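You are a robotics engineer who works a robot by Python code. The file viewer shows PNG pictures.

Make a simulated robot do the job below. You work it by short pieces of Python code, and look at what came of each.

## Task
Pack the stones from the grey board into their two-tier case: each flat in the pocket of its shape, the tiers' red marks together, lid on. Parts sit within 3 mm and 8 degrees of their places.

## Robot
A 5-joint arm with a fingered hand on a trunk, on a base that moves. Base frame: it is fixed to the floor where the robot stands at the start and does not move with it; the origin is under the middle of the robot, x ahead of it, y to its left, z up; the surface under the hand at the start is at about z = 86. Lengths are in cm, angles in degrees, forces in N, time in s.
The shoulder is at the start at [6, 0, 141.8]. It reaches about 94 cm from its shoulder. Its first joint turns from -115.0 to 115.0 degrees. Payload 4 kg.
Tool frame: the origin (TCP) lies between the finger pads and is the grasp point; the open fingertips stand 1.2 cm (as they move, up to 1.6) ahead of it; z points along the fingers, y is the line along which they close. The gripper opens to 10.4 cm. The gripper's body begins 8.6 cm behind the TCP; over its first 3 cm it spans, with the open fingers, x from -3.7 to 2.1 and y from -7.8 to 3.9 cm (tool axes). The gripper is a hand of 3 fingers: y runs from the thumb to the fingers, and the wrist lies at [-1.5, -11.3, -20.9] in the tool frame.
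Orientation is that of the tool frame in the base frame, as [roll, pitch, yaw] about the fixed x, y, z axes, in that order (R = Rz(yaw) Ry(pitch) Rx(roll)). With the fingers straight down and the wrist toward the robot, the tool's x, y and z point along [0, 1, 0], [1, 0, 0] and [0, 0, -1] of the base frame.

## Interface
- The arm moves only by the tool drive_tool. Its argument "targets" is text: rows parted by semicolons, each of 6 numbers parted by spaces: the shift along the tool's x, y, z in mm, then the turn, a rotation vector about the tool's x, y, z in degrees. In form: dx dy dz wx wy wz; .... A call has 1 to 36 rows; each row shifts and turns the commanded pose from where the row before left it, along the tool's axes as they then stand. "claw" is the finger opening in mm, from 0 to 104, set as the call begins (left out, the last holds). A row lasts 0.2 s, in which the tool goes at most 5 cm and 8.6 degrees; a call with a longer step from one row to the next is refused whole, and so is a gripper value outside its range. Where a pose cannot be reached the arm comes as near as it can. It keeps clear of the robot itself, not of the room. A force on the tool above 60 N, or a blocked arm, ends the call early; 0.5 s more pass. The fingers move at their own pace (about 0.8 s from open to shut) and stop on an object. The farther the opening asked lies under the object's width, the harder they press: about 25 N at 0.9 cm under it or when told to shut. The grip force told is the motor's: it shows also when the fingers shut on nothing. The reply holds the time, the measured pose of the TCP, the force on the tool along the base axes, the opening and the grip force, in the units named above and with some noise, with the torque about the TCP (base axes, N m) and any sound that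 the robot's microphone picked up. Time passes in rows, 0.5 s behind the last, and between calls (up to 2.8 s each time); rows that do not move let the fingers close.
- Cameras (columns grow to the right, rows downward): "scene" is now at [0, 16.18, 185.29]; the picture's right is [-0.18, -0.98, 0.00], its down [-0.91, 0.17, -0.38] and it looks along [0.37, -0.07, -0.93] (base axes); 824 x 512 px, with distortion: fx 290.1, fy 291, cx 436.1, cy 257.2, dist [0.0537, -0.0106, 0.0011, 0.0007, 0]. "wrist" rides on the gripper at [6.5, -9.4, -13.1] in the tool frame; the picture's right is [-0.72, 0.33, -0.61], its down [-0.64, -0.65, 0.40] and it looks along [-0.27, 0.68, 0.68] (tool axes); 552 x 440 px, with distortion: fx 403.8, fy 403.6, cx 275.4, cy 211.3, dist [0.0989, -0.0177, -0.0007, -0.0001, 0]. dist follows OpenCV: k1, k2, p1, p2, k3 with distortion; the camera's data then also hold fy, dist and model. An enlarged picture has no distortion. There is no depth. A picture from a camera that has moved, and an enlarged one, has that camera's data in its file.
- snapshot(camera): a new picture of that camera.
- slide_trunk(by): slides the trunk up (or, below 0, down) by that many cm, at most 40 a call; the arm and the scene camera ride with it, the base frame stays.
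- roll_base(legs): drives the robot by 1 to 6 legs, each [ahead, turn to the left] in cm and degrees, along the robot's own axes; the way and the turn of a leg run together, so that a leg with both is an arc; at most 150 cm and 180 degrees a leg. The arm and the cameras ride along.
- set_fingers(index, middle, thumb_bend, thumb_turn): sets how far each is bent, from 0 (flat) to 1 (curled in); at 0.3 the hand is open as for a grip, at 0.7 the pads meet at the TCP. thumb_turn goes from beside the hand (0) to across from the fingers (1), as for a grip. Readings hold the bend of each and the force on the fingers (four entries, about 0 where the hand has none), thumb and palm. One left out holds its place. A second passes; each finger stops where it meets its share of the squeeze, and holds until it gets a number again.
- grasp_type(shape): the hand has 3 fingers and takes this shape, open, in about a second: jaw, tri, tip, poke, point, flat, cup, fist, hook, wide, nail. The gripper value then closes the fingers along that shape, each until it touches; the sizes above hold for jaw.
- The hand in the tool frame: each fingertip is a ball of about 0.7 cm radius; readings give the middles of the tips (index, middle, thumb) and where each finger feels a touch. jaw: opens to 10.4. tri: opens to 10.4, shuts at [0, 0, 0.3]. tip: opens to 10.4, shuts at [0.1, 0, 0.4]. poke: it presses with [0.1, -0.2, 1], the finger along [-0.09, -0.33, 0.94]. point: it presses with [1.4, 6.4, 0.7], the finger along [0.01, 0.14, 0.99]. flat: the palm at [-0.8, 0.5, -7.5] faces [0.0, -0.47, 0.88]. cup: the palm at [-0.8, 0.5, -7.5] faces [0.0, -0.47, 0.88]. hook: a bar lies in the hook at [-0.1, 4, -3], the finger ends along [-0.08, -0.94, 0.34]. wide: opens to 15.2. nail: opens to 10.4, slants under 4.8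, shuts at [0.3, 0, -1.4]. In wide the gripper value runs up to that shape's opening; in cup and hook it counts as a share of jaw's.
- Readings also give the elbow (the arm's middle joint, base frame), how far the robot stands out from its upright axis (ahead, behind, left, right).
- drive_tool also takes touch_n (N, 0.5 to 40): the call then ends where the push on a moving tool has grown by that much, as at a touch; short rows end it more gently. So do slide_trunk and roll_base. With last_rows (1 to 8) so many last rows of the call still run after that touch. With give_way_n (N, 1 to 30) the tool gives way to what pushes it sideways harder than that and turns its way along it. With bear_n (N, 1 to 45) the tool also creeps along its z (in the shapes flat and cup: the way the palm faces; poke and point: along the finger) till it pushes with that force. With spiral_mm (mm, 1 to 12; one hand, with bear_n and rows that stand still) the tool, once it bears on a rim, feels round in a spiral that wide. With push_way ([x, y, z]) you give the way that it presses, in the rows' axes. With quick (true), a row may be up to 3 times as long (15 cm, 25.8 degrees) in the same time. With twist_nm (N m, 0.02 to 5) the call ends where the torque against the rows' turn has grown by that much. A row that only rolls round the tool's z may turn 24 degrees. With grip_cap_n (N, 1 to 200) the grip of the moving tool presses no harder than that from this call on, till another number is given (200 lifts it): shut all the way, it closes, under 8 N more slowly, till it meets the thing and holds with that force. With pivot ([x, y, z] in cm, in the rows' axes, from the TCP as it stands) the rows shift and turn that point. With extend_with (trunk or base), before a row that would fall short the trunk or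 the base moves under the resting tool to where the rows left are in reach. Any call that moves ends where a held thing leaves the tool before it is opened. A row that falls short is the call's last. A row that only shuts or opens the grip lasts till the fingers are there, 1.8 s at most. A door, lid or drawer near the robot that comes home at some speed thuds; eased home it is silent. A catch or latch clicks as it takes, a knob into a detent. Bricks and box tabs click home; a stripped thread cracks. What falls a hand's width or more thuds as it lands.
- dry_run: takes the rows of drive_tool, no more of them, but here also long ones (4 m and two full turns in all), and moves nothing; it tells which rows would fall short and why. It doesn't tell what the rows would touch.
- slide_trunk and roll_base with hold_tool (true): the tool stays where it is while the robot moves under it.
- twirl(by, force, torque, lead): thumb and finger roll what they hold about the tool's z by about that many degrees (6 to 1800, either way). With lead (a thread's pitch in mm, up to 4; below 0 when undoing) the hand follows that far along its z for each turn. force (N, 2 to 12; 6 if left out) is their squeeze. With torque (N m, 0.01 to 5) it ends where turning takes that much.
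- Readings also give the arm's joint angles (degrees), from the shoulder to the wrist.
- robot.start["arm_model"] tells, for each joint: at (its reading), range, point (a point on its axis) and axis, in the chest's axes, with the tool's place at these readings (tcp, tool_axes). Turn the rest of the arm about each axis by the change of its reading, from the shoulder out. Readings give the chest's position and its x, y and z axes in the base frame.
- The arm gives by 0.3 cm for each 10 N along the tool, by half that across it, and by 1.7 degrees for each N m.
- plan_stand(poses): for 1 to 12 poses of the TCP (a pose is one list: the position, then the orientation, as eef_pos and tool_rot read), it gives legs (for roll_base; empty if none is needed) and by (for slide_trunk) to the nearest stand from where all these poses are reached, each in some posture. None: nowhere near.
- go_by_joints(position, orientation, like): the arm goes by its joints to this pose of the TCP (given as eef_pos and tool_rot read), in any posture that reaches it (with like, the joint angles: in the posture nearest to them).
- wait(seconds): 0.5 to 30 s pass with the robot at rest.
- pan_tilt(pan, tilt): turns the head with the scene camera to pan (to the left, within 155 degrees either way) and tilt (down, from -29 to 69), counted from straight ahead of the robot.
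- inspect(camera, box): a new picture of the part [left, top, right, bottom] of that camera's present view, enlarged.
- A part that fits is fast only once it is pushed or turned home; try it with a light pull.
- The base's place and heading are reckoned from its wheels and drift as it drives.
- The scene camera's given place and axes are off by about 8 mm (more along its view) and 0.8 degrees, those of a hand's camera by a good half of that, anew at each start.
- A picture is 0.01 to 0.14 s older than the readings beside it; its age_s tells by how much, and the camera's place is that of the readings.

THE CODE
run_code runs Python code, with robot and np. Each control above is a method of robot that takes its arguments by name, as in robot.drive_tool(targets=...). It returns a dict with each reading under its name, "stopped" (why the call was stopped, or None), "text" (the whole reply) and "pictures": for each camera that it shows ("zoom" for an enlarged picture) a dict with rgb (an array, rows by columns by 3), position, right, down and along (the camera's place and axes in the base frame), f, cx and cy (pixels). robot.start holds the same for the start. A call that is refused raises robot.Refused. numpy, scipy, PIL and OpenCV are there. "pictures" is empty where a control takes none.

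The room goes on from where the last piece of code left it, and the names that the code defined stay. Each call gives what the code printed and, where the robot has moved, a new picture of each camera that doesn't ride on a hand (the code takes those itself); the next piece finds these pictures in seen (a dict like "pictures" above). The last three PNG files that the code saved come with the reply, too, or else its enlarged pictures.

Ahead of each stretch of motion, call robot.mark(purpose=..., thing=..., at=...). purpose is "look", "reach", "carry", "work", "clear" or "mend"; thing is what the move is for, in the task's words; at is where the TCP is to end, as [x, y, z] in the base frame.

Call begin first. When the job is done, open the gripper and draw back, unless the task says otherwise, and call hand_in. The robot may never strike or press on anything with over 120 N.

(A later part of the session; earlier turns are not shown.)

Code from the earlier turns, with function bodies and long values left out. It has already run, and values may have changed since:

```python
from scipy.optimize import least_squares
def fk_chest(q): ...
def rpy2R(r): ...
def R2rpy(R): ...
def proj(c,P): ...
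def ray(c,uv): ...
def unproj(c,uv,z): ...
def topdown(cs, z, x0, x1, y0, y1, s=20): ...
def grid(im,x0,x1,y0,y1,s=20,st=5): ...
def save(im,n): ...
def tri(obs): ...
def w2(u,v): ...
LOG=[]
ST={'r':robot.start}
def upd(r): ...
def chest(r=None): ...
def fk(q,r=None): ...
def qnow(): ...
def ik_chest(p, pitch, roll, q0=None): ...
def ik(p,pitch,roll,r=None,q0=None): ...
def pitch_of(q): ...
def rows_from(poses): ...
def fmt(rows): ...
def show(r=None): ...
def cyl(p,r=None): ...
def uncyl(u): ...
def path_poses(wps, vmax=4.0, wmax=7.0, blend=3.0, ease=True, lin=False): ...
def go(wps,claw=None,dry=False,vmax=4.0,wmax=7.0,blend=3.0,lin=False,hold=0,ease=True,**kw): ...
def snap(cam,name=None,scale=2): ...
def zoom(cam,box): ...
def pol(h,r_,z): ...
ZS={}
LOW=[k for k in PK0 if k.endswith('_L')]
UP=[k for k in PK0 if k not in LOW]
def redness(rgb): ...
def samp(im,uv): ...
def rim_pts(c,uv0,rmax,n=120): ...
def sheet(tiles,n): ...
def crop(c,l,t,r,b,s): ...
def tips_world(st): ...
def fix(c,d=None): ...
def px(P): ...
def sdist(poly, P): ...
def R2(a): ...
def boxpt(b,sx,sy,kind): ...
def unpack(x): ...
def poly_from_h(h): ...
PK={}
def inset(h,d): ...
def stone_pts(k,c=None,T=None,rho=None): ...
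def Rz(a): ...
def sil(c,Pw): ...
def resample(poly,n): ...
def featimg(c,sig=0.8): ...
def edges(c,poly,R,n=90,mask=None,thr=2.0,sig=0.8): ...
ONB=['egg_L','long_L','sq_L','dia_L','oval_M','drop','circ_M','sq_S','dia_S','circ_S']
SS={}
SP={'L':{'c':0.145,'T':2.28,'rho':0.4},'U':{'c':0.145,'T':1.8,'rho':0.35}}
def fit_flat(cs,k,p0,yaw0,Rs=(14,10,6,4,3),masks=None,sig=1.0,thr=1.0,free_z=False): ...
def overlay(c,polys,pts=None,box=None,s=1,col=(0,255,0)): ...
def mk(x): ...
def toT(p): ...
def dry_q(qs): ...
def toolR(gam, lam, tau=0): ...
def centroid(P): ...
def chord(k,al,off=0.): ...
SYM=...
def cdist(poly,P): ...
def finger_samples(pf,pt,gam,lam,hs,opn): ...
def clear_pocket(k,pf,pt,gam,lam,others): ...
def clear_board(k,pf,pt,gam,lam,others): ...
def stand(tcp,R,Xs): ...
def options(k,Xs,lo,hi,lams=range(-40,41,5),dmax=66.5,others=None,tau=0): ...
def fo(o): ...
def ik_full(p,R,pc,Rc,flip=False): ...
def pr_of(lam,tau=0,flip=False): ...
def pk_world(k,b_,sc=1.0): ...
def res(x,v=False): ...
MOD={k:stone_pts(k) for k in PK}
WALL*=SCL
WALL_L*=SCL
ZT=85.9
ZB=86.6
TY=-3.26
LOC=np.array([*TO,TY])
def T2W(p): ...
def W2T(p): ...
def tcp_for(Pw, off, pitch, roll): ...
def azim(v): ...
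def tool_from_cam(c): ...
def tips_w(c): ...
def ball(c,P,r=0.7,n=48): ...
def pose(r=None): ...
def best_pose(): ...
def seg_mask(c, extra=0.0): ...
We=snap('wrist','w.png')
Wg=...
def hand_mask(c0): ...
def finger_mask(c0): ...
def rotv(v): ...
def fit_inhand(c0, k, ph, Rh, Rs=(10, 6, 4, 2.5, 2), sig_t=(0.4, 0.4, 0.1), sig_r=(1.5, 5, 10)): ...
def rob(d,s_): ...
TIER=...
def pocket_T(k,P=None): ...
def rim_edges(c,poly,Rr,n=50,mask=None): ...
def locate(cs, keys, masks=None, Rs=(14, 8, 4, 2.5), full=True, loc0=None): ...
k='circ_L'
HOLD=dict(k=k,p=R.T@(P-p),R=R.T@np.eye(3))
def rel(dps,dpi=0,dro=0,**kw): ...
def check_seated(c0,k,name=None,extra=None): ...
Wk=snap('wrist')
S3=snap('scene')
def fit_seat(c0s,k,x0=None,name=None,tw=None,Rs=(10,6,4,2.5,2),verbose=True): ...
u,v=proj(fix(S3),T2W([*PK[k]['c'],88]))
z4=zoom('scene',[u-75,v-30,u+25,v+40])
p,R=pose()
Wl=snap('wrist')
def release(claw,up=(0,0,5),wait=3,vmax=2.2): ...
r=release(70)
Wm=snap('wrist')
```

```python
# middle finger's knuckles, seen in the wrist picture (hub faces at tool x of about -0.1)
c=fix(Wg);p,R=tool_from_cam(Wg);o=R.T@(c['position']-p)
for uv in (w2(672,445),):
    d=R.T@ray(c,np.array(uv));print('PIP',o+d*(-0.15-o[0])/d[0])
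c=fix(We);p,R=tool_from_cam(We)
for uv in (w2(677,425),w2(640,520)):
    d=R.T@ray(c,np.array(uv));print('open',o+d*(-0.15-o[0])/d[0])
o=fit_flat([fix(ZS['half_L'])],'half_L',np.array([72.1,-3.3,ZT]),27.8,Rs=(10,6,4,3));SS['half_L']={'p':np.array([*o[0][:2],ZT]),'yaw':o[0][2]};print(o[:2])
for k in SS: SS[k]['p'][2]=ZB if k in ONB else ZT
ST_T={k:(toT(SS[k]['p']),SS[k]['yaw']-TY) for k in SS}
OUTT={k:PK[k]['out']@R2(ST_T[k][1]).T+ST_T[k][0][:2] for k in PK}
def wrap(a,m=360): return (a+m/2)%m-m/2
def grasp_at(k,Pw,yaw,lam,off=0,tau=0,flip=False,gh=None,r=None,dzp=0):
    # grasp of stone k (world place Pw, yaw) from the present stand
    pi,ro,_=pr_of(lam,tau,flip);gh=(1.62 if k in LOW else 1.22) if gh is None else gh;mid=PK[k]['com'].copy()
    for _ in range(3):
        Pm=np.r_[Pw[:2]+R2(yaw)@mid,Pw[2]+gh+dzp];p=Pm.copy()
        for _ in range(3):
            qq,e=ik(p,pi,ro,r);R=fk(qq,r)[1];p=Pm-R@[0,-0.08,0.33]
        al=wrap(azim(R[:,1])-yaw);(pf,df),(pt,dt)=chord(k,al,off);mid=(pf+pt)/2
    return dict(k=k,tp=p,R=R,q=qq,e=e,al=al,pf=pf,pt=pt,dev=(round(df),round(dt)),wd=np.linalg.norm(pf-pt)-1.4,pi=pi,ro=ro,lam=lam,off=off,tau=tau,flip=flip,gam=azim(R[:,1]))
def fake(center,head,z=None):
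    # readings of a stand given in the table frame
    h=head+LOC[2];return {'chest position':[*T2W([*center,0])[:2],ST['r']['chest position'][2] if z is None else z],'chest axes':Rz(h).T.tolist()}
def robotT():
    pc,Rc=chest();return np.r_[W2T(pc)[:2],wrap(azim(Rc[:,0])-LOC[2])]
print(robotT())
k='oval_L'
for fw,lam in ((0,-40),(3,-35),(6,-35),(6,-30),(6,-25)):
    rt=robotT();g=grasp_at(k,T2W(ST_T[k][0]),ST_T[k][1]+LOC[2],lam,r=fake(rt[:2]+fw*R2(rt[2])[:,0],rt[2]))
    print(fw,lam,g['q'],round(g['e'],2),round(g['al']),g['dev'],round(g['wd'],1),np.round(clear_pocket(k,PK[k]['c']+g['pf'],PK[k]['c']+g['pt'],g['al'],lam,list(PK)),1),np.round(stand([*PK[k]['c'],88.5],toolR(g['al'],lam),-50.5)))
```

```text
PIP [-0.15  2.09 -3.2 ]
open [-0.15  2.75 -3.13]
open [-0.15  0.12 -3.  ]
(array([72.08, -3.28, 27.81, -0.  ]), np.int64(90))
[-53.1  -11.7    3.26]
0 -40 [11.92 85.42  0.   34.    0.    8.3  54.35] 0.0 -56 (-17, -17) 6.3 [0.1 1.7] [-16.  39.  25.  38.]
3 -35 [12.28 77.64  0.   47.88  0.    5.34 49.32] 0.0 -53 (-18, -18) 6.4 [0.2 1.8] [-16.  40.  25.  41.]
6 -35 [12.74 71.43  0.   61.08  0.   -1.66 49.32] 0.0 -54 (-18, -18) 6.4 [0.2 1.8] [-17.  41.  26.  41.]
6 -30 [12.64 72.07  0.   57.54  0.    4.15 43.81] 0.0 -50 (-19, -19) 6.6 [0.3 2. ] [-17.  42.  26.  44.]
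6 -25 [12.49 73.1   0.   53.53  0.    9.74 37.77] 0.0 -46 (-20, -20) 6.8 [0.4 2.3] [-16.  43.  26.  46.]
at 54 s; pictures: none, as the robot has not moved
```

```python
c=fix(We);p,R=tool_from_cam(We);o=R.T@(c['position']-p)
for nm,uv,xx in (('thumb hub',w2(452,755),0.9),('thumb mcp',w2(640,715),0.0),('index dip',w2(605,385),0.7),('index pip',w2(668,320),0.8)):
    d=R.T@ray(c,np.array(uv));print(nm,o+d*(xx-o[0])/d[0])
def finger_balls(pf,pt,gam,lam,opn):
    # centres (x,y,height over the tip) and radii of the fingers' lower parts
    R=toolR(gam,lam);F=np.r_[pf,0];T_=np.r_[pt,0.1]
    return np.array([F+R@[0,opn,0],F+R@[0,opn+.45,-1.7],F+R@[0,opn+.75,-3.6],T_+R@[0,-opn,0],T_+R@[0,-opn-.35,-1.5],T_+R@[0,-opn-.5,-3.5]]),np.array([.72,.85,.9,.88,1.1,1.1])
def clear_pocket(k,pf,pt,gam,lam,others,opn=0.35):
    t=PK[k]['tier'];P,rr=finger_balls(pf,pt,gam,lam,opn);hw=1.3 if t=='L' else 2.15
    dw=-sdist(WALL_L if t=='L' else WALL,P[:,:2]);dz=np.maximum(0,P[:,2]-hw);cw=(np.where(dw>0,np.hypot(dw,dz),np.where(dz>0,dz,dw))-rr).min()
    cn=min([(sdist(PK[j]['out']+PK[j]['c'],P[[0,3],:2])-rr[[0,3]]).min() for j in others if j!=k and PK[j]['tier']==t and np.linalg.norm(PK[j]['c']-PK[k]['c'])<16]+[9])
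    return cw,cn
for lam in (-25,-20,-15):
    rt=robotT();g=grasp_at(k,T2W(ST_T[k][0]),ST_T[k][1]+LOC[2],lam,r=fake(rt[:2]+4*R2(rt[2])[:,0],rt[2]))
    print(lam,g['q'],round(g['al']),g['dev'],round(g['wd'],1),np.round(clear_pocket(k,PK[k]['c']+g['pf'],PK[k]['c']+g['pt'],g['al'],lam,list(PK)),2))
def approach(k,lam,off=0,tau=0,flip=False,via=(),h=4.2,margin=1.5,vmax=3.8):
    global G
    G=g=grasp_at(k,T2W(ST_T[k][0]),ST_T[k][1]+LOC[2],lam,off,tau,flip)
    claw=int(min(104,round((g['wd']+margin)*10)));g['claw']=claw
    robot.mark(purpose='reach',thing=NAME[k],at=[float(v) for v in g['tp']])
    pre=g['tp']+[0,0,h];p,_=pose();wps=list(via)
    r=go(wps+[(pre,g['pi'],g['ro'])],claw=claw,blend=4,hold=1,vmax=vmax)
    return r
def measure_stone(k,name='w.png',Rs=(16,10,6,4,2.5,2)):
    w_=snap('wrist');c=fix(w_);m=hand_mask(w_)|finger_mask(w_);P0=T2W(ST_T[k][0]);y0=ST_T[k][1]+LOC[2]
    o=max([fit_flat([c],k,P0+d,y0,Rs=Rs,masks=[m],sig=0.7,thr=1.5) for d in ([0,0,0],[.5,0,0],[-.5,0,0],[0,.5,0],[0,-.5,0])],key=lambda o:o[1])
    P=np.array([*o[0][:2],P0[2]]);print('stone',P,'moved',P-P0,'yaw',round(o[0][2],1),'d',round(o[0][2]-y0,1),'inliers',o[1],len(o[3][0]))
    if name: save(overlay(c,o[2],o[3][0],s=1.5,box=(60,110,460,440)),name)
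    return P,o[0][2],w_
NAME={'oval_L':'large black oval stone','tri_L':'white triangle stone','egg_L':'black egg-shaped stone','circ_L':'round green stone','half_L':'black half-moon stone','long_L':'long white stone','sq_L':'black square stone','dia_L':'pink diamond stone','oval_M':'black oval stone','drop':'pink drop stone','circ_M':'round white stone','long_S':'long green stone','tri_S':'small black triangle stone','sq_S':'white square stone','dia_S':'black diamond stone','circ_S':'small round black stone','egg_S':'green egg-shaped stone','oval_S':'pink oval stone'}
robot.mark(purpose='reach',thing=NAME[k],at=[90,-13.6,88])
r=upd(robot.roll_base(legs=[[4,0]]));show();print(robotT())
r=approach(k,-20);show();print({a_:G[a_] for a_ in('al','dev','wd','q')})
P,yw,w_=measure_stone(k)
```

```text
thumb hub [ 0.9  -4.98 -1.86]
thumb mcp [ 0.   -4.29 -4.78]
index dip [ 0.7   4.75 -0.89]
index pip [ 0.8   5.75 -2.79]
-25 [12.19 78.07  0.   43.23  0.   15.07 37.77] -45 (-20, -20) 6.8 [0.2  2.28]
-20 [12.   80.34  0.   37.13  0.   21.16 31.17] -40 (-22, -22) 7.1 [0.37 2.65]
-15 [11.77 83.45  0.   29.7   0.   27.33 24.  ] -35 (-22, -22) 7.5 [0.59 3.11]
stopped None | time_s 54.8 | eef_pos [62.56, -4.4, 94.36] | tool_rot [-179.8, -21.6, 55.6] | contact_force [0.5, -0.5, 0.2] | moment [0.02, 0.01, 0.0] | gripper_width 7.19 | grip_force 0.1 | bend [0.43, 0.93, 0.42, 1.0] | finger forces [0.0, 0.1, 0.0, 0.0, 0.0, 0.1] | fingertips [[0.07, 4.23, 0.42], [-0.87, -0.46, -4.81], [0.03, -4.26, 0.3]] | joint angles [8.3, 32.6, 0.0, 125.0, 0.0, -19.4, 33.5] | robot x, y, heading [3.63, -0.26, 0.0] | chest position [4.15, -0.04, 117.98] | stands out [63.4, 28.6, 32.6, 32.6] | 
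[-49.01 -11.58   3.29]
stopped None | time_s 57.0 | eef_pos [89.89, -13.89, 91.93] | tool_rot [-180.0, -20.0, 53.4] | contact_force [-0.6, -0.3, 0.5] | moment [0.0, 0.01, 0.04] | gripper_width 8.74 | grip_force 0.1 | bend [0.36, 0.93, 0.36, 0.98] | finger forces [0.0, 0.0, 0.0, 0.0, 0.1, 0.0] | fingertips [[-0.01, 5.11, 0.32], [-0.87, -0.46, -4.81], [0.01, -5.08, 0.34]] | joint angles [12.1, 75.0, 0.0, 40.7, 0.0, 23.0, 31.3] | robot x, y, heading [3.62, -0.26, 0.0] | chest position [3.89, 0.09, 118.01] | stands out [91.2, 28.6, 32.6, 32.6] | 
{'al': np.float64(-40.2542566350007), 'dev': (-22, -22), 'wd': np.float64(7.109992371715858), 'q': array([11.97, 79.91,  0.  , 37.84,  0.  , 20.88, 31.17])}
stone [ 90.09 -13.51  85.9 ] moved [-0.01  0.11  0.  ] yaw 3.8 d -0.1 inliers 50 51
at 57 s; pictures: scene, w.png
```

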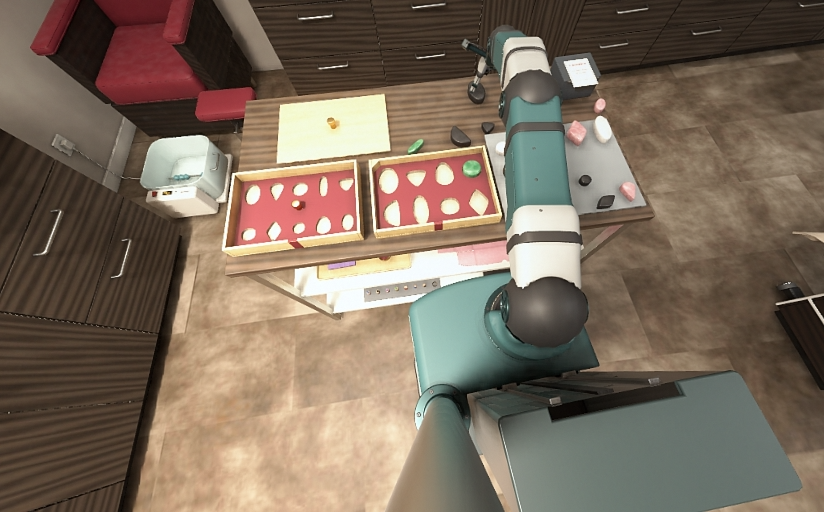

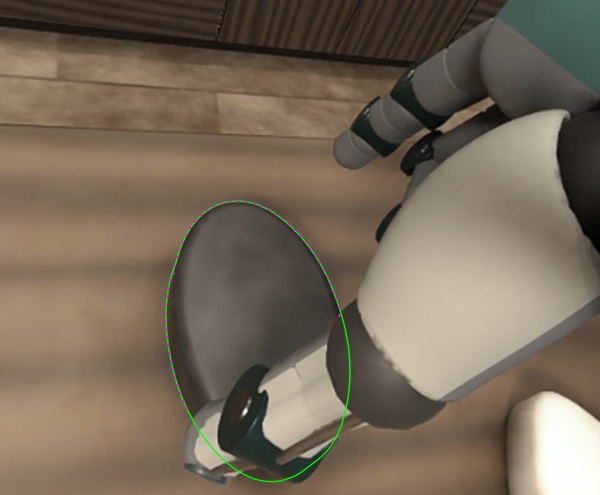

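```python
def finger_balls(pf,pt,gam,lam,opn):
    R=toolR(gam,lam);F=np.r_[pf,0];T_=np.r_[pt,0.1]
    return np.array([F+R@[0,opn,0],F+R@[0,opn+.5,-1.3],F+R@[0,opn+1.3,-3.2],T_+R@[0,-opn,0],T_+R@[0,-opn-.65,-2.06],T_+R@[0,-opn-.3,-4.5]]),np.array([.72,.8,.9,.88,1.1,1.3])
def st_from_cam(w_):
    # readings whose chest place is consistent with the camera's place
    r=dict(w_['state']);pt_,Rt=tool_from_cam(w_);pf_,_=fk(np.array(r['joint angles']),r);r['chest position']=list(np.array(r['chest position'])+pt_-pf_);return r
def grab(k,P,yw,w_,force=12,lift=((0,0,2.5),(0,0,6)),gh=None,name='w.png'):
    global HOLD,G
    g=grasp_at(k,P,yw,G['lam'],G['off'],G['tau'],G['flip'],gh=gh,r=st_from_cam(w_));G.update(g)
    pt_,Rt=tool_from_cam(w_);d=g['tp']-pt_;p,_=pose()
    r=go([(p+[d[0],d[1],d[2]+2.3],g['pi'],g['ro']),(p+d,g['pi'],g['ro'])],lin=True,vmax=1.5,blend=1,touch_n=4)
    if r['stopped']: show();print(r.get('touch'));return False
    r=upd(robot.drive_tool(targets='0 0 0 0 0 0',claw=0,grip_cap_n=force))
    w1=snap('wrist');pt_,Rt=tool_from_cam(w1);print('closed',r['gripper_width'],r['finger forces'],r.get('touch'),'tcp err',pt_-g['tp'],'F',r['contact_force'])
    if r['gripper_width']<g['wd']-1.8: print('GRIP NARROW');snap('wrist',name);return False
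    HOLD=dict(k=k,p=Rt.T@(P-pt_),R=Rt.T@Rz(yw),pi=g['pi'],ro=g['ro'],wd=g['wd'])
    (ph,Rh),x,poly,e,n=fit_inhand(w1,k,HOLD['p'],HOLD['R'],sig_t=(.4,.4,.03),sig_r=(.5,.5,10));print('shift on closing',x,n);HOLD.update(p=ph,R=Rh)
    robot.mark(purpose='carry',thing=NAME[k],at=[float(v) for v in T2W(pocket_T(k,np.zeros((1,2)))[0])+[0,0,1.3]])
    p,_=pose();r=go([(p+np.array(l),g['pi'],g['ro']) for l in lift],vmax=2.5,blend=2)
    w2_=snap('wrist');(ph,Rh),x,poly,e,n=fit_inhand(w2_,k,HOLD['p'],HOLD['R']);print('shift on lifting',x,n,r['gripper_width'],r.get('touch'));HOLD.update(p=ph,R=Rh)
    if name: save(overlay(w2_,[poly],e,s=1.5,box=(60,110,460,440)),name)
    return not r['stopped']
ok=grab(k,P,yw,w_,force=14,lift=((0,0,2.5),(-5,1,7.5),(-22,5,9)));show()
```

```text
closed 6.54 [12.1, 0.1, 0.0, 0.1, 12.3, 0.0] [[0.19, 3.26, 0.44], None, [-0.03, -3.95, 0.08]] tcp err [ 0.03 -0.03 -0.11] F [0.6, 0.6, -0.3]
shift on closing [ 0.02 -0.14 -0.01 -0.07 -0.02  1.4 ] (74, 76)
shift on lifting [-0.04  0.02 -0.04 -0.44  0.59  1.32] (76, 78) 6.53 [[0.23, 3.18, 0.47], None, [-0.07, -3.88, 0.13]]
stopped None | time_s 63.8 | eef_pos [68.06, -8.67, 96.97] | tool_rot [-179.9, -19.7, 54.2] | contact_force [-0.1, 0.3, -1.9] | moment [0.02, 0.04, -0.02] | gripper_width 6.53 | grip_force 14.2 | bend [0.48, 1.0, 0.42, 1.0] | finger forces [11.5, 0.0, 0.0, 0.0, 11.5, 0.1] | fingertips [[0.1, 3.59, 0.42], [-0.91, -0.22, -5.92], [0.07, -4.3, 0.33]] | joint angles [11.6, 34.7, 0.0, 112.1, 0.0, -8.0, 30.9] | robot x, y, heading [3.62, -0.26, 0.0] | chest position [3.9, 0.11, 118.0] | stands out [68.7, 28.6, 32.6, 32.6] |
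at 64 s; pictures: scene, w.png
```

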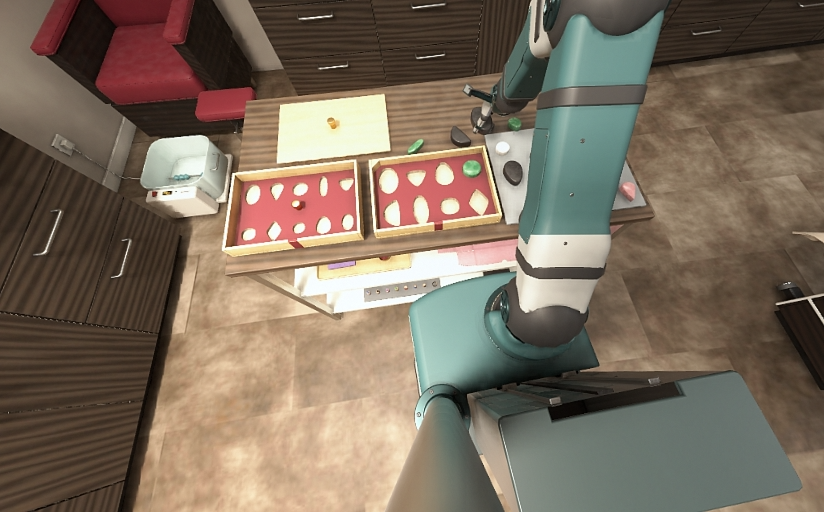

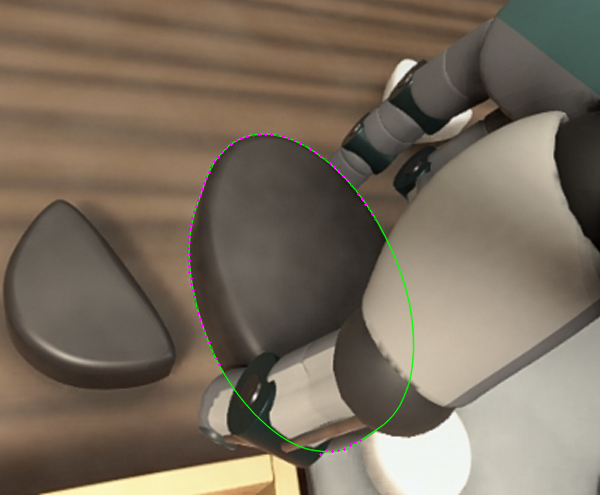

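```python
robot.mark(purpose='look',thing='room between the base and the cart',at=list(map(float,pose()[0])))
r=upd(robot.pan_tilt(pan=70,tilt=69));print(r['time_s'])
S4=snap('scene');print(S4['position'])
save(grid(topdown([fix(S4)],15,-55,65,-20,80,7),-55,65,-20,80,7,10),'a.png')
w2_=snap('wrist');(ph,Rh),x,poly,e,n=fit_inhand(w2_,k,HOLD['p'],HOLD['R']);print('creep',x,n);HOLD.update(p=ph,R=Rh)
```

```text
65.8
[ -0.03  22.9  161.4 ]
creep [-0.04  0.02 -0.01 -0.09  0.48 -1.24] (79, 79)
at 66 s; pictures: scene, a.png
```

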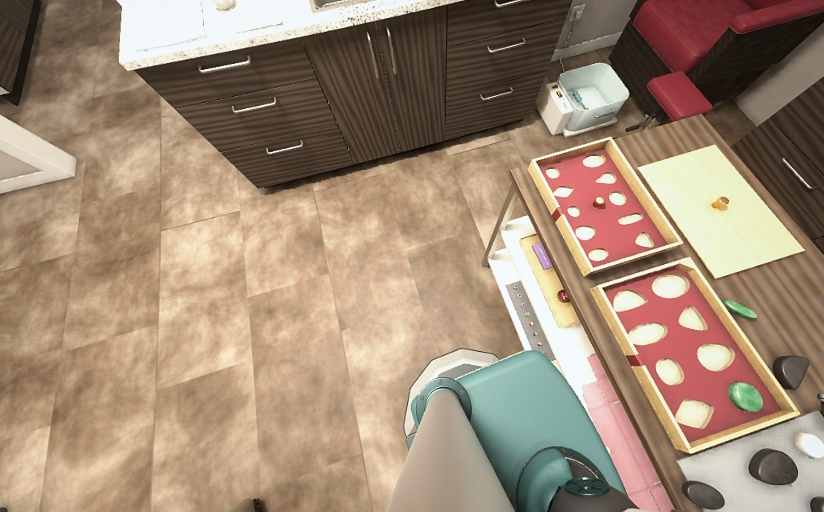

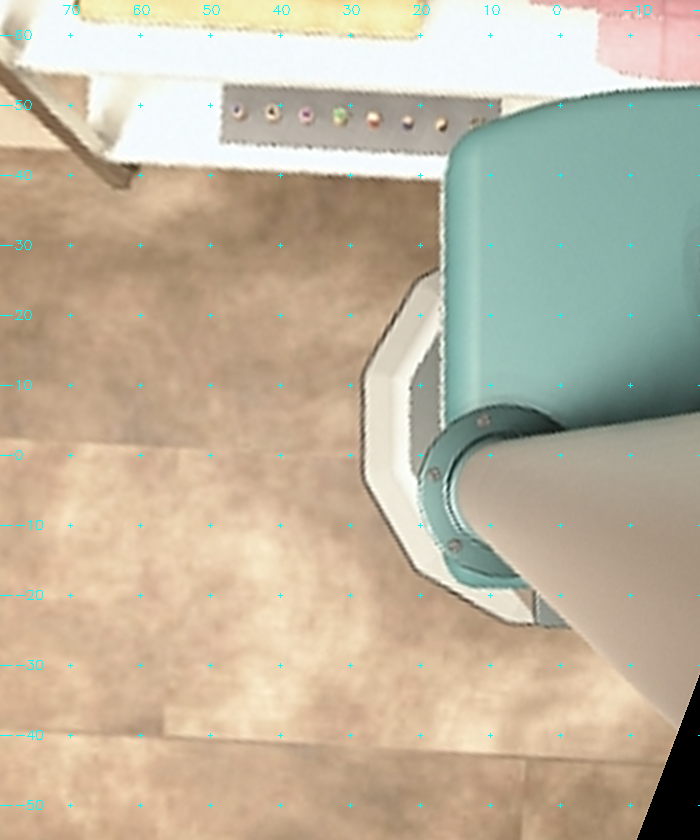

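```python
def stand_for_hold(k,Xs,sym=0,zp=88.5):
    # stand (shoulder Y) at which the held stone comes level and turned like its pocket
    t=TIER[PK[k]['tier']];R=Rz(t['yaw']+sym)@HOLD['R'].T;tp=pocket_T(k,np.zeros((1,2)))[0]-R@HOLD['p'];return stand(tp,R,Xs)
print(stand_for_hold(k,-49.2),robotT())
robot.mark(purpose='carry',thing=NAME[k],at=[float(v) for v in T2W(pocket_T(k,np.zeros((1,2)))[0])+[0,0,1.3]])
r=upd(robot.roll_base(legs=[[0,round(90-robotT()[2],1)]],hold_tool=True));show();print(robotT());print(r['text'][:300])
```

```text
(np.float64(-18.519269748028353), np.float64(43.0659475058664), np.float64(27.659644151385436), np.float64(48.44001014303815)) [-49.26 -11.45   3.29]
stopped None | time_s 67.8 | eef_pos [68.12, -8.47, 96.83] | tool_rot [179.9, -19.3, 54.2] | contact_force [0.1, -0.2, -3.2] | moment [-0.03, -0.06, -0.02] | gripper_width 6.39 | grip_force 13.8 | bend [0.48, 1.0, 0.42, 1.0] | finger forces [11.9, 0.1, 0.0, 0.0, 11.9, 0.1] | fingertips [[0.03, 3.5, 0.37], [-0.91, -0.22, -5.92], [0.07, -4.27, 0.39]] | joint angles [19.7, 35.0, 0.0, 111.6, 0.0, -7.7, 30.2] | robot x, y, heading [3.8, -0.02, 7.3] | chest position [3.9, 0.09, 118.0] | stands out [66.6, 28.6, 32.6, 32.6] | 
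[-49.26 -11.46  10.83]
time_s: 67.8
eef_pos: [68.12, -8.47, 96.83]
tool_rot: [179.9, -19.3, 54.2]
contact_force: [0.1, -0.2, -3.2]
moment: [-0.03, -0.06, -0.02]
gripper_width: 6.39
grip_force: 13.8
shape: tip
bend: [0.48, 1.0, 0.42, 1.0]
finger forces: [11.9, 0.1, 0.0, 0.0, 11.9, 0.1]
fingertips: [[0.03, 3.5, 0.37], [-0.9
at 68 s; pictures: scene
```

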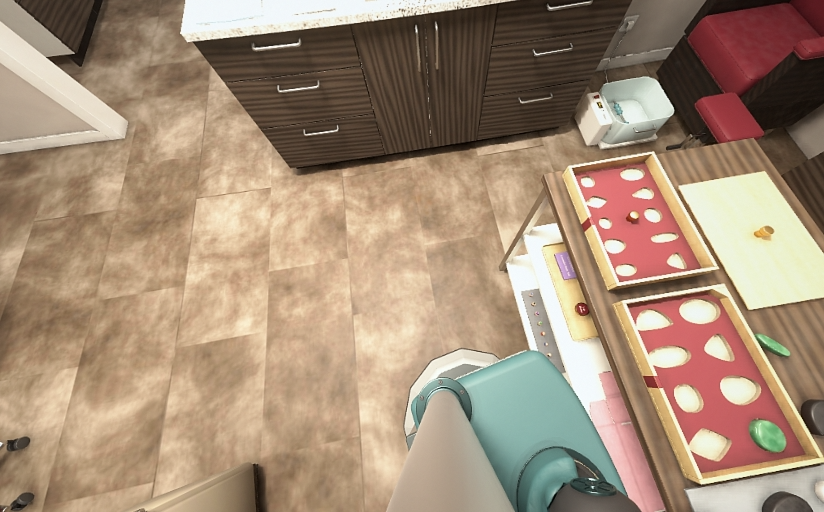

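```python
print(r['text'][-420:])
r=upd(robot.roll_base(legs=[[0,round(90-robotT()[2],1)]]));print(robotT(),r['time_s'])
def in_robot(psi,d_tcp,z):
    # TCP place for a direction psi (table frame) and distance from the shoulder
    pc,Rc=chest();sh=pc+Rc@[6,0,0];a_=np.radians(psi+LOC[2]);return np.array([sh[0]+d_tcp*np.cos(a_),sh[1]+d_tcp*np.sin(a_),z])
r=go([(in_robot(-17,57,96),HOLD['pi'],HOLD['ro'])],vmax=4.8,wmax=8);show()
r=upd(robot.pan_tilt(pan=-90,tilt=55))
w2_=snap('wrist');(ph,Rh),x,poly,e,n=fit_inhand(w2_,k,HOLD['p'],HOLD['R']);print('creep',x,n,r['time_s']);HOLD.update(p=ph,R=Rh)
save(overlay(w2_,[poly],e,s=1.5,box=(60,110,460,440)),'w.png')
print(stand_for_hold(k,-49.2),robotT())
```

```text
0.17, 3.1, 0.41], -, [-0.11, -3.91, 0.31]]
joint angles: [19.7, 35.0, 0.0, 111.6, 0.0, -7.7, 30.2]
elbow: [32.07, -3.76, 143.68]
trunk travel left (down, up): [-69.3, 29.7]
robot x, y, heading: [3.8, -0.02, 7.3]
stands out: [66.6, 28.6, 32.6, 32.6]
chest position: [3.9, 0.09, 118.0]
chest axes: [[0.9913, 0.1318, -0.0002], [-0.1318, 0.9913, 0.0001], [0.0003, -0.0001, 1.0]]
head pan, tilt: [69.9, 68.8]
cut short: leg 1
[-49.27 -11.42  91.5 ] 71.6
STOPPED stopped in row 12: the held thing left the tool; the commanded pose is now the measured one
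stopped stopped in row 12: the held thing left the tool; the commanded pose is now the measured one | time_s 74.2 | eef_pos [54.43, 34.89, 96.66] | tool_rot [-179.9, -20.1, 92.1] | contact_force [-0.1, -0.4, -0.7] | moment [0.0, -0.01, 0.01] | gripper_width 1.87 | grip_force 0.2 | bend [0.62, 0.93, 0.61, 1.0] | finger forces [0.0, 0.0, 0.0, 0.0, 0.0, 0.0] | fingertips [[0.14, 1.6, 0.4], [-0.85, -0.42, -4.75], [-0.07, -2.06, 0.3]] | joint angles [61.4, 34.5, 0.0, 113.7, 0.0, -9.4, 31.4] | robot x, y, heading [3.87, 0.07, 88.2] | chest position [3.87, 0.08, 118.0] | stands out [38.4, 28.6, 32.6, 54.0] | 
creep [ 0.31 -0.08 -0.01 -0.31  3.57  8.29] (31, 50) 77.4
(np.float64(-30.813763207026476), np.float64(49.20459860344711), np.float64(42.28002299513663), np.float64(49.18784193576134)) [-49.28 -11.45  91.43]
at 77 s; pictures: scene, w.png
```

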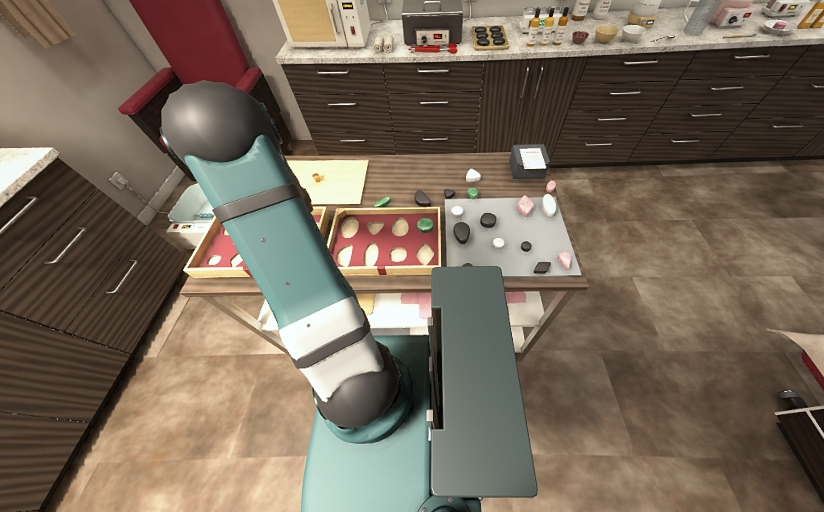

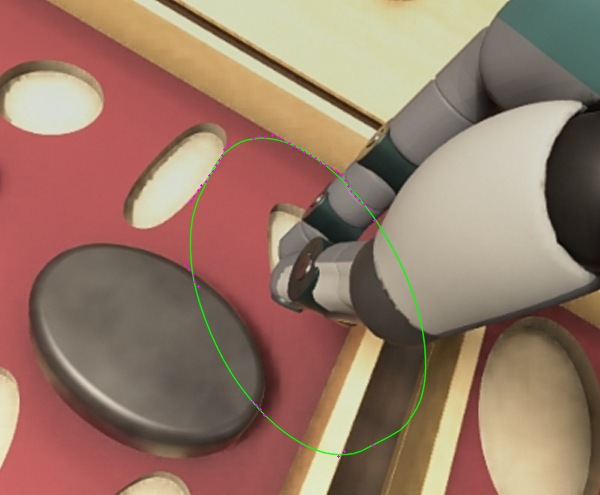

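```python
for l in LOG[-8:]: print(l['time_s'],l['gripper_width'],l['finger forces'],l['fingertips'][0],l['fingertips'][2],l.get('touch'),l['contact_force'],l.get('sound'))
print(LOG[-2]['text'][-300:])
w3=snap('wrist');c=fix(w3);m=hand_mask(w3)|finger_mask(w3)
L=locate([c],UP,[m]);print(L['x'],L['n'])
L2=locate([c],LOW,[m]);print(L2['x'],L2['n'])
S5=snap('scene');u,v=proj(fix(S5),T2W([0,0,88]));z5=zoom('scene',[u-70,v-45,u+70,v+45]);L3=locate([fix(z5)],LOW,Rs=(25,14,8,4,2.5));print(L3['x'],L3['n'])
P0=unproj(c,[60+146/1.5,110+345/1.5],88.7);P0[2]=87.56
oo=max([fit_flat([c],'oval_L',P0,y_,Rs=(16,10,6,4,2.5),masks=[m],sig=.7,thr=1.5,free_z=True) for y_ in range(0,180,30)],key=lambda o:o[1]);print(oo[0],oo[1],W2T([*oo[0][:2],0]))
save(overlay(c,oo[2]+[proj(c,L['tw'](pocket_T(j))) for _,j,_ in L['ob']],s=2),'w.png')
```

```text
59.1 8.74 [0.1, 0.0, 0.0, 0.0, 0.0, 0.0] [-0.01, 5.11, 0.32] [0.01, -5.08, 0.34] None [0.0, -0.2, 0.6] None
61.0 6.54 [12.1, 0.1, 0.0, 0.1, 12.3, 0.0] [0.0, 3.6, 0.39] [0.07, -4.3, 0.33] [[0.19, 3.26, 0.44], None, [-0.03, -3.95, 0.08]] [0.6, 0.6, -0.3] None
63.8 6.53 [11.5, 0.0, 0.0, 0.0, 11.5, 0.1] [0.1, 3.59, 0.42] [0.07, -4.3, 0.33] [[0.23, 3.18, 0.47], None, [-0.07, -3.88, 0.13]] [-0.1, 0.3, -1.9] None
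65.8 6.54 [12.1, 0.0, 0.0, 0.0, 12.1, 0.1] [0.07, 3.66, 0.51] [0.07, -4.27, 0.39] [[0.11, 3.21, 0.38], None, [0.03, -3.94, 0.09]] [0.2, -0.8, -1.9] None
67.8 6.39 [11.9, 0.1, 0.0, 0.0, 11.9, 0.1] [0.03, 3.5, 0.37] [0.07, -4.27, 0.39] [[0.17, 3.1, 0.41], None, [-0.11, -3.91, 0.31]] [0.1, -0.2, -3.2] None
71.6 6.43 [11.9, 0.1, 0.0, 0.0, 11.8, 0.1] [0.03, 3.5, 0.37] [0.07, -4.27, 0.39] [[0.17, 3.26, 0.46], None, [-0.07, -3.82, 0.25]] [-0.4, -0.4, -2.6] None
74.2 1.87 [0.0, 0.0, 0.0, 0.0, 0.0, 0.0] [0.14, 1.6, 0.4] [-0.07, -2.06, 0.3] None [-0.1, -0.4, -0.7] None
77.4 0.01 [0.1, 0.1, 0.1, 0.1, 0.1, 0.0] [0.24, 0.34, 0.42] [-0.11, -0.63, 0.25] None [0.7, 0.2, 0.0] None
ng: [3.87, 0.07, 88.2]
stands out: [38.4, 28.6, 32.6, 54.0]
chest position: [3.87, 0.08, 118.0]
chest axes: [[0.0319, 0.9995, 0.0003], [-0.9995, 0.0319, 0.0], [0.0, -0.0003, 1.0]]
head pan, tilt: [69.9, 68.8]
stopped in row 12: the held thing left the tool; the commanded pose is now the measured one
[-0.05  0.84  1.63  0.03  0.06 -0.01] (157, 157)
[-0.36  1.13  1.09  0.06 -0.01 -0.03] (28, 28)
[-0.22  1.21  1.36  0.02  0.05 -0.08] (363, 369)
[53.26 38.19 82.51  0.13] 89 [-2.15 29.38  0.  ]
at 77 s; pictures: w.png
```

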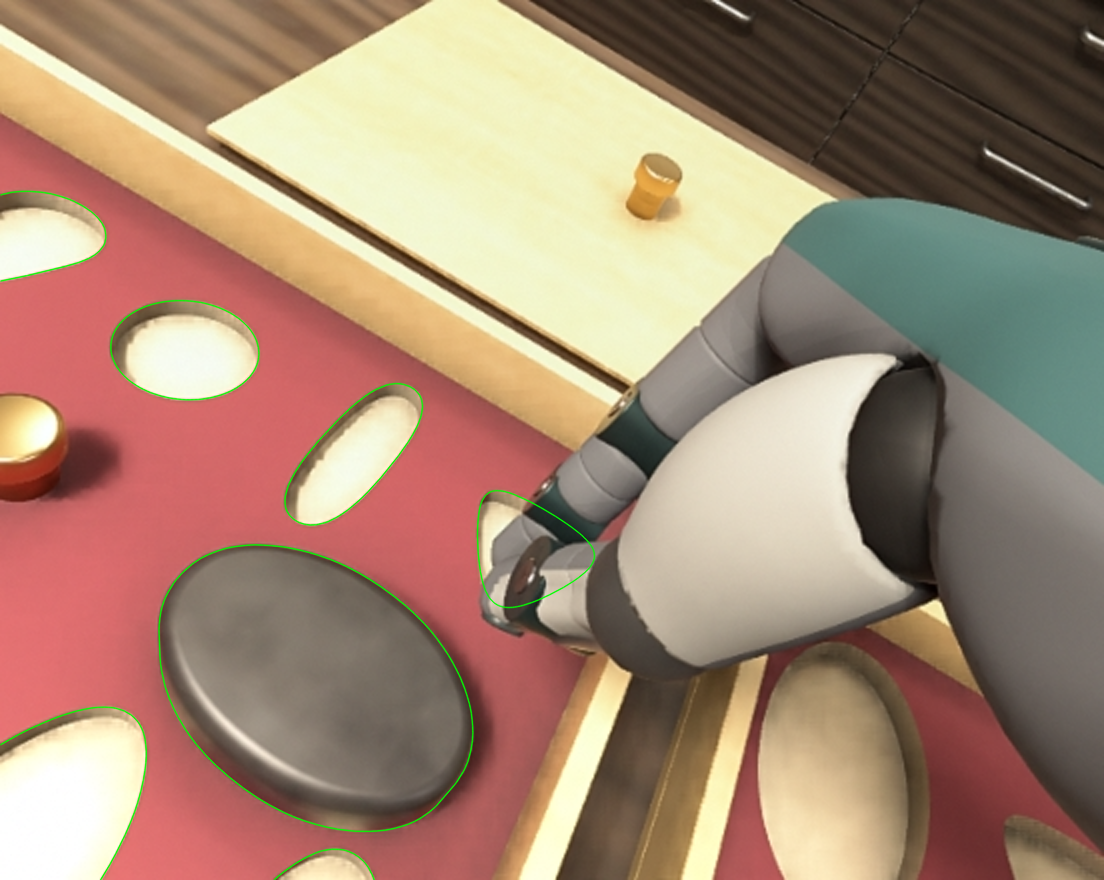

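```python
L=locate([c],UP+LOW,[m]);print(L['x'],L['n'],L['rms']);LOC=L['loc'].copy();print(robotT())
k='oval_L';ST_T[k]=(W2T([oo[0][0],oo[0][1],87.62]),oo[0][2]-LOC[2]);print(ST_T[k])
def grasp_at(k,Pw,yaw,lam,off=0,tau=0,flip=False,gh=None,r=None,dzp=0):
    pi,ro,_=pr_of(lam,tau,flip);gh=(1.5 if k in LOW else 1.15) if gh is None else gh;mid=PK[k]['com'].copy()
    for _ in range(3):
        Pm=np.r_[Pw[:2]+R2(yaw)@mid,Pw[2]+gh+dzp];p=Pm.copy()
        for _ in range(3):
            qq,e=ik(p,pi,ro,r);R=fk(qq,r)[1];p=Pm-R@[0.03,-0.14,0.35]
        al=wrap(azim(R[:,1])-yaw);(pf,df),(pt,dt)=chord(k,al,off);mid=(pf+pt)/2
    return dict(k=k,tp=p,R=R,q=qq,e=e,al=al,pf=pf,pt=pt,dev=(round(df),round(dt)),wd=np.linalg.norm(pf-pt)-1.4,pi=pi,ro=ro,lam=lam,off=off,tau=tau,flip=flip,gam=azim(R[:,1]))
for lam in (-12,-15,-18,-22):
    g=grasp_at(k,T2W(ST_T[k][0]),ST_T[k][1]+LOC[2],lam)
    print(lam,g['q'],round(g['al']),g['dev'],round(g['wd'],1),np.round(clear_pocket(k,PK[k]['c']+g['pf'],PK[k]['c']+g['pt'],g['al'],lam,list(PK),0),2),[np.round(stand([*PK[k]['c'],88.8],toolR(g['al'],lam,5),Xs)) for Xs in (-49.2,-43.3)])
```

```text
[-0.03  0.86  1.63 -0.14  0.25 -0.02] (161, 179) 0.18403216804581307
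[-49.53 -10.91  89.8 ]
(array([-1.26, 28.57, 87.62]), np.float64(84.14231160880739))
-12 [ 57.72  44.97   0.   107.62   0.   -11.22  19.46] -67 (-13, -13) 5.9 [-0.17  1.57] [array([-50.,  72.,  74.,  56.]), array([-50.,  62.,  67.,  56.])]
-15 [ 57.95  44.99   0.   108.58   0.   -13.08  24.  ] -71 (-10, -10) 5.8 [-0.21  1.53] [array([-50.,  71.,  74.,  55.]), array([-50.,  61.,  67.,  55.])]
-18 [ 58.16  45.05   0.   109.62   0.   -15.25  28.37] -75 (-9, -9) 5.7 [-0.26  1.51] [array([-50.,  70.,  73.,  54.]), array([-50.,  60.,  66.,  54.])]
-22 [ 58.39  45.24   0.   111.08   0.   -18.55  33.88] -79 (-7, -7) 5.7 [-0.33  1.51] [array([-50.,  68.,  73.,  52.]), array([-50.,  59.,  66.,  52.])]
at 77 s; pictures: none, as the robot has not moved
```

```python
def approach(k,lam,off=0,tau=0,flip=False,via=(),h=4.2,margin=1.5,vmax=3.8,purpose='reach',wmax=7):
    global G
    G=g=grasp_at(k,T2W(ST_T[k][0]),ST_T[k][1]+LOC[2],lam,off,tau,flip)
    claw=int(min(104,round((g['wd']+margin)*10)));g['claw']=claw
    robot.mark(purpose=purpose,thing=NAME[k],at=[float(v) for v in g['tp']])
    pre=g['tp']+[0,0,h];wps=list(via)
    r=go(wps+[(pre,g['pi'],g['ro'])],claw=claw,blend=4,hold=1,vmax=vmax,wmax=wmax)
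    print('al %.0f'%g['al'],g['dev'],'wd %.1f'%g['wd'],g['q'],'F',r['contact_force'],r['gripper_width'])
    return r
r=approach(k,-15,purpose='mend',h=3.8,vmax=1.5)
P,yw,w_=measure_stone(k,name='a.png')
ok=grab(k,P,yw,w_,force=15,lift=((0,0,3),(0,0,7)));show()
```

```text
al -71 (-10, -10) wd 5.8 [ 57.95  44.99   0.   108.58   0.   -13.08  24.  ] F [0.3, 0.0, 0.1] 7.53
stone [53.16 38.39 87.62] moved [-0.1  0.2  0. ] yaw 83.1 d 0.6 inliers 54 54
closed 5.22 [15.1, 0.0, 0.1, 0.0, 14.7, 0.0] [[-0.03, 2.76, 0.36], None, [0.0, -3.18, 0.24]] tcp err [-0.02 -0.   -0.01] F [0.0, 0.3, -0.4]
shift on closing [ 0.04  0.01  0.01  0.16  0.03 -0.18] (72, 72)
shift on lifting [ 0.03 -0.03  0.03 -0.05 -0.06  0.12] (69, 70) 5.17 [[-0.05, 2.67, 0.39], None, [-0.17, -3.37, 0.27]]
stopped None | time_s 83.9 | eef_pos [53.05, 38.35, 96.45] | tool_rot [179.9, -15.2, 101.6] | contact_force [0.1, -0.5, -2.9] | moment [0.0, 0.02, 0.05] | gripper_width 5.17 | grip_force 15.2 | bend [0.51, 1.0, 0.49, 1.0] | finger forces [14.6, 0.1, 0.1, 0.0, 14.6, 0.0] | fingertips [[-0.02, 3.17, 0.34], [-0.89, -0.27, -5.91], [-0.03, -3.69, 0.25]] | joint angles [57.5, 35.2, 0.0, 110.9, 0.0, -5.8, 24.2] | robot x, y, heading [3.87, 0.06, 88.2] | chest position [3.91, 0.12, 118.0] | stands out [41.5, 28.6, 32.6, 53.3] |
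at 84 s; pictures: scene, a.png, w.png
```

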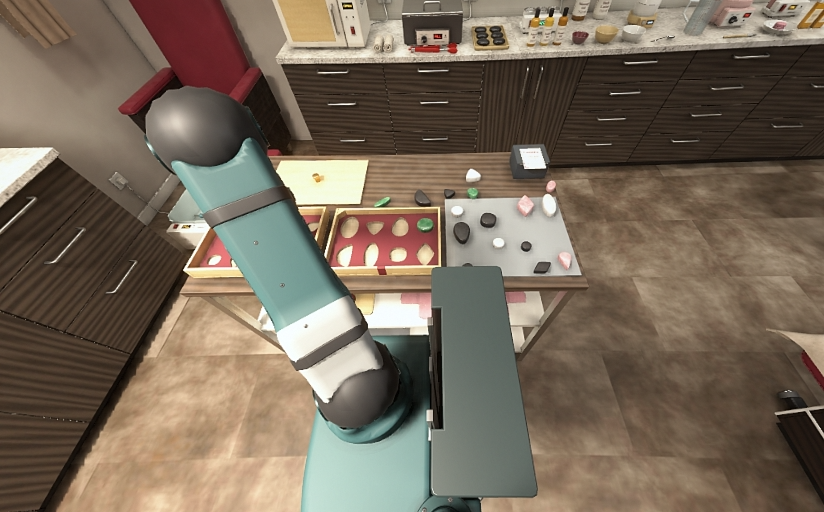

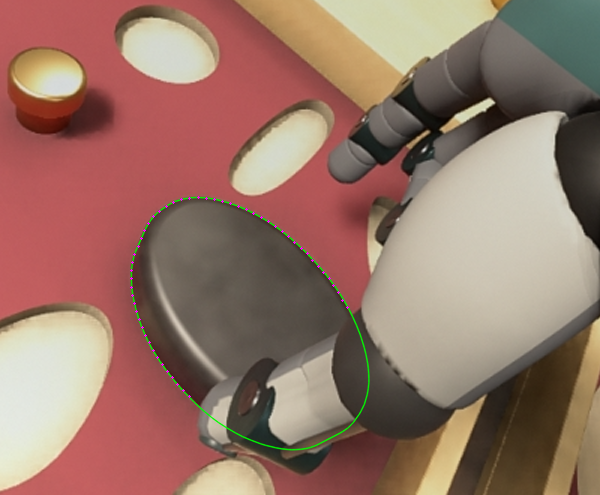

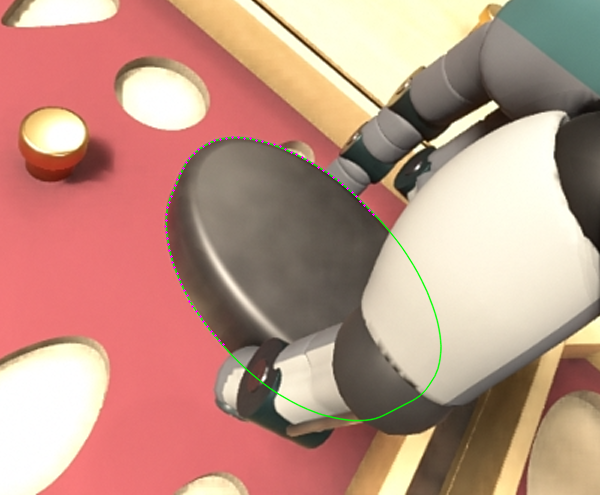

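```python
def hold_goal(k,sym=0,tilt=(0,0)):
    t=TIER[PK[k]['tier']];Rs=rotv([tilt[0],tilt[1],0])@Rz(t['yaw']+sym);R=Rs@HOLD['R'].T
    return pocket_T(k,np.zeros((1,2)))[0]-R@HOLD['p'],R
def place_stand(k,head,sym=0,tilt=(0,0),Xc=-49.2):
    tp,R=hold_goal(k,sym,tilt);sh=6*R2(head)[:,0];s_=stand(tp,R,Xc+sh[0]);return s_[2]-sh[1],s_
def best_sym(k,Xs=-49.2):
    o=[(abs(stand(*hold_goal(k,s_),Xs)[3]-90)*0+(stand(*hold_goal(k,s_),Xs)[3]>90)*1000+abs(stand(*hold_goal(k,s_),Xs)[0]),s_) for s_ in SYM[k.split('_')[0]]];return sorted(o)
def drive_to(Yc,head=None,Xc=-49.2):
    # along the cart's front to the centre (Xc,Yc), then a turn to head
    x,y,h=robotT();d=np.array([Xc-x,Yc-y]);legs=[];Ld=np.linalg.norm(d)
    if abs(d[1])>0.4:
        if Ld<25: d[0]=np.clip(d[0],-.04*abs(d[1]),.04*abs(d[1]));Ld=np.linalg.norm(d)
        a_=wrap(azim(d)-h);sg=1
        if abs(a_)>90: a_=wrap(a_-180);sg=-1
        if abs(a_)<2.5: legs.append([sg*Ld,2*a_]);h+=2*a_
        else: legs+=[[0,a_],[sg*Ld,0]];h+=a_
    if head is not None and abs(wrap(head-h))>4: legs.append([0,wrap(head-h)])
    legs=[[round(float(a_),1),round(float(b_),1)] for a_,b_ in legs];print('legs',legs)
    if not legs: return None
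    r=upd(robot.roll_base(legs=legs));print('base',robotT(),r['stopped'],[l for l in r['text'].split('\n') if 'cut' in l or 'bump' in l or 'sound' in l],'grip',r['gripper_width'])
    return r
def relocate(keys=None,tier='L',show_=None):
    global LOC
    S=snap('scene');keys=keys or [j for j in PK if PK[j]['tier']==tier];c=fix(S);t=TIER[tier]
    P=proj(c,T2W(np.array([[sx*14+t['c'][0],sy*20+t['c'][1],t['zf']] for sx in(-1,1) for sy in(-1,1)])));l,t_=np.maximum(P.min(0),0);r_,b_=np.minimum(P.max(0),[823,511])
    z_=zoom('scene',[l,t_,r_,b_]);best=None
    for d in ([0,0,0],[1.2,0,0],[-1.2,0,0],[0,1.2,0],[0,-1.2,0]):
        L=locate([fix(z_)],keys,Rs=(25,14,8,4,2.5),loc0=LOC+d)
        if L and (best is None or L['n'][0]>best['n'][0]): best=L
        if best and best['n'][0]>0.9*best['n'][1] and best['n'][0]>60: break
    if best is None or best['n'][0]<25: print('NO FIX',best and best['n']);save(z_['rgb'],'loc.png');return None
    print('relocate',best['loc']-LOC,best['n'],best['x'][3:]);LOC=best['loc'].copy();print('robot',robotT())
    if show_: save(overlay(fix(z_),[proj(fix(z_),best['tw'](pocket_T(j))) for j in keys]),show_)
    return best
print(best_sym(k));Yc,s_=place_stand(k,45,0,(5,0));print(Yc,s_)
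r=go([(in_robot(-5,60,96),HOLD['pi'],HOLD['ro'])],vmax=3,wmax=5);print(r['gripper_width'],r['finger forces'])
if not r['stopped']:
    r=drive_to(Yc,45)
    show()
```

```text
[(np.float64(52.31263941966031), 0), (np.float64(1052.3126394196604), 180)]
60.16809309917682 (np.float64(-48.13790405448304), np.float64(60.717722182726575), np.float64(64.4107337862961), np.float64(54.4386847900033))
5.16 [14.6, 0.0, 0.1, 0.1, 14.4, 0.0]
legs [[71.1, -0.1], [0.0, -44.7]]
base [-49.83  59.02  46.53] None [] grip 5.13
stopped None | time_s 93.0 | eef_pos [48.26, 28.48, 96.23] | tool_rot [179.9, -15.2, 18.4] | contact_force [-0.3, 0.3, -2.3] | moment [0.0, 0.01, 0.01] | gripper_width 5.13 | grip_force 14.3 | bend [0.51, 1.0, 0.5, 1.0] | finger forces [14.6, 0.0, 0.1, 0.0, 14.6, 0.0] | fingertips [[-0.02, 3.17, 0.34], [-0.89, -0.27, -5.91], [-0.03, -3.69, 0.25]] | joint angles [97.5, 37.0, 0.0, 107.8, 0.0, -4.5, 24.2] | robot x, y, heading [5.15, 70.03, 45.0] | chest position [5.58, 70.01, 117.92] | stands out [28.6, 28.6, 32.6, 64.7] |
at 93 s; pictures: scene
```

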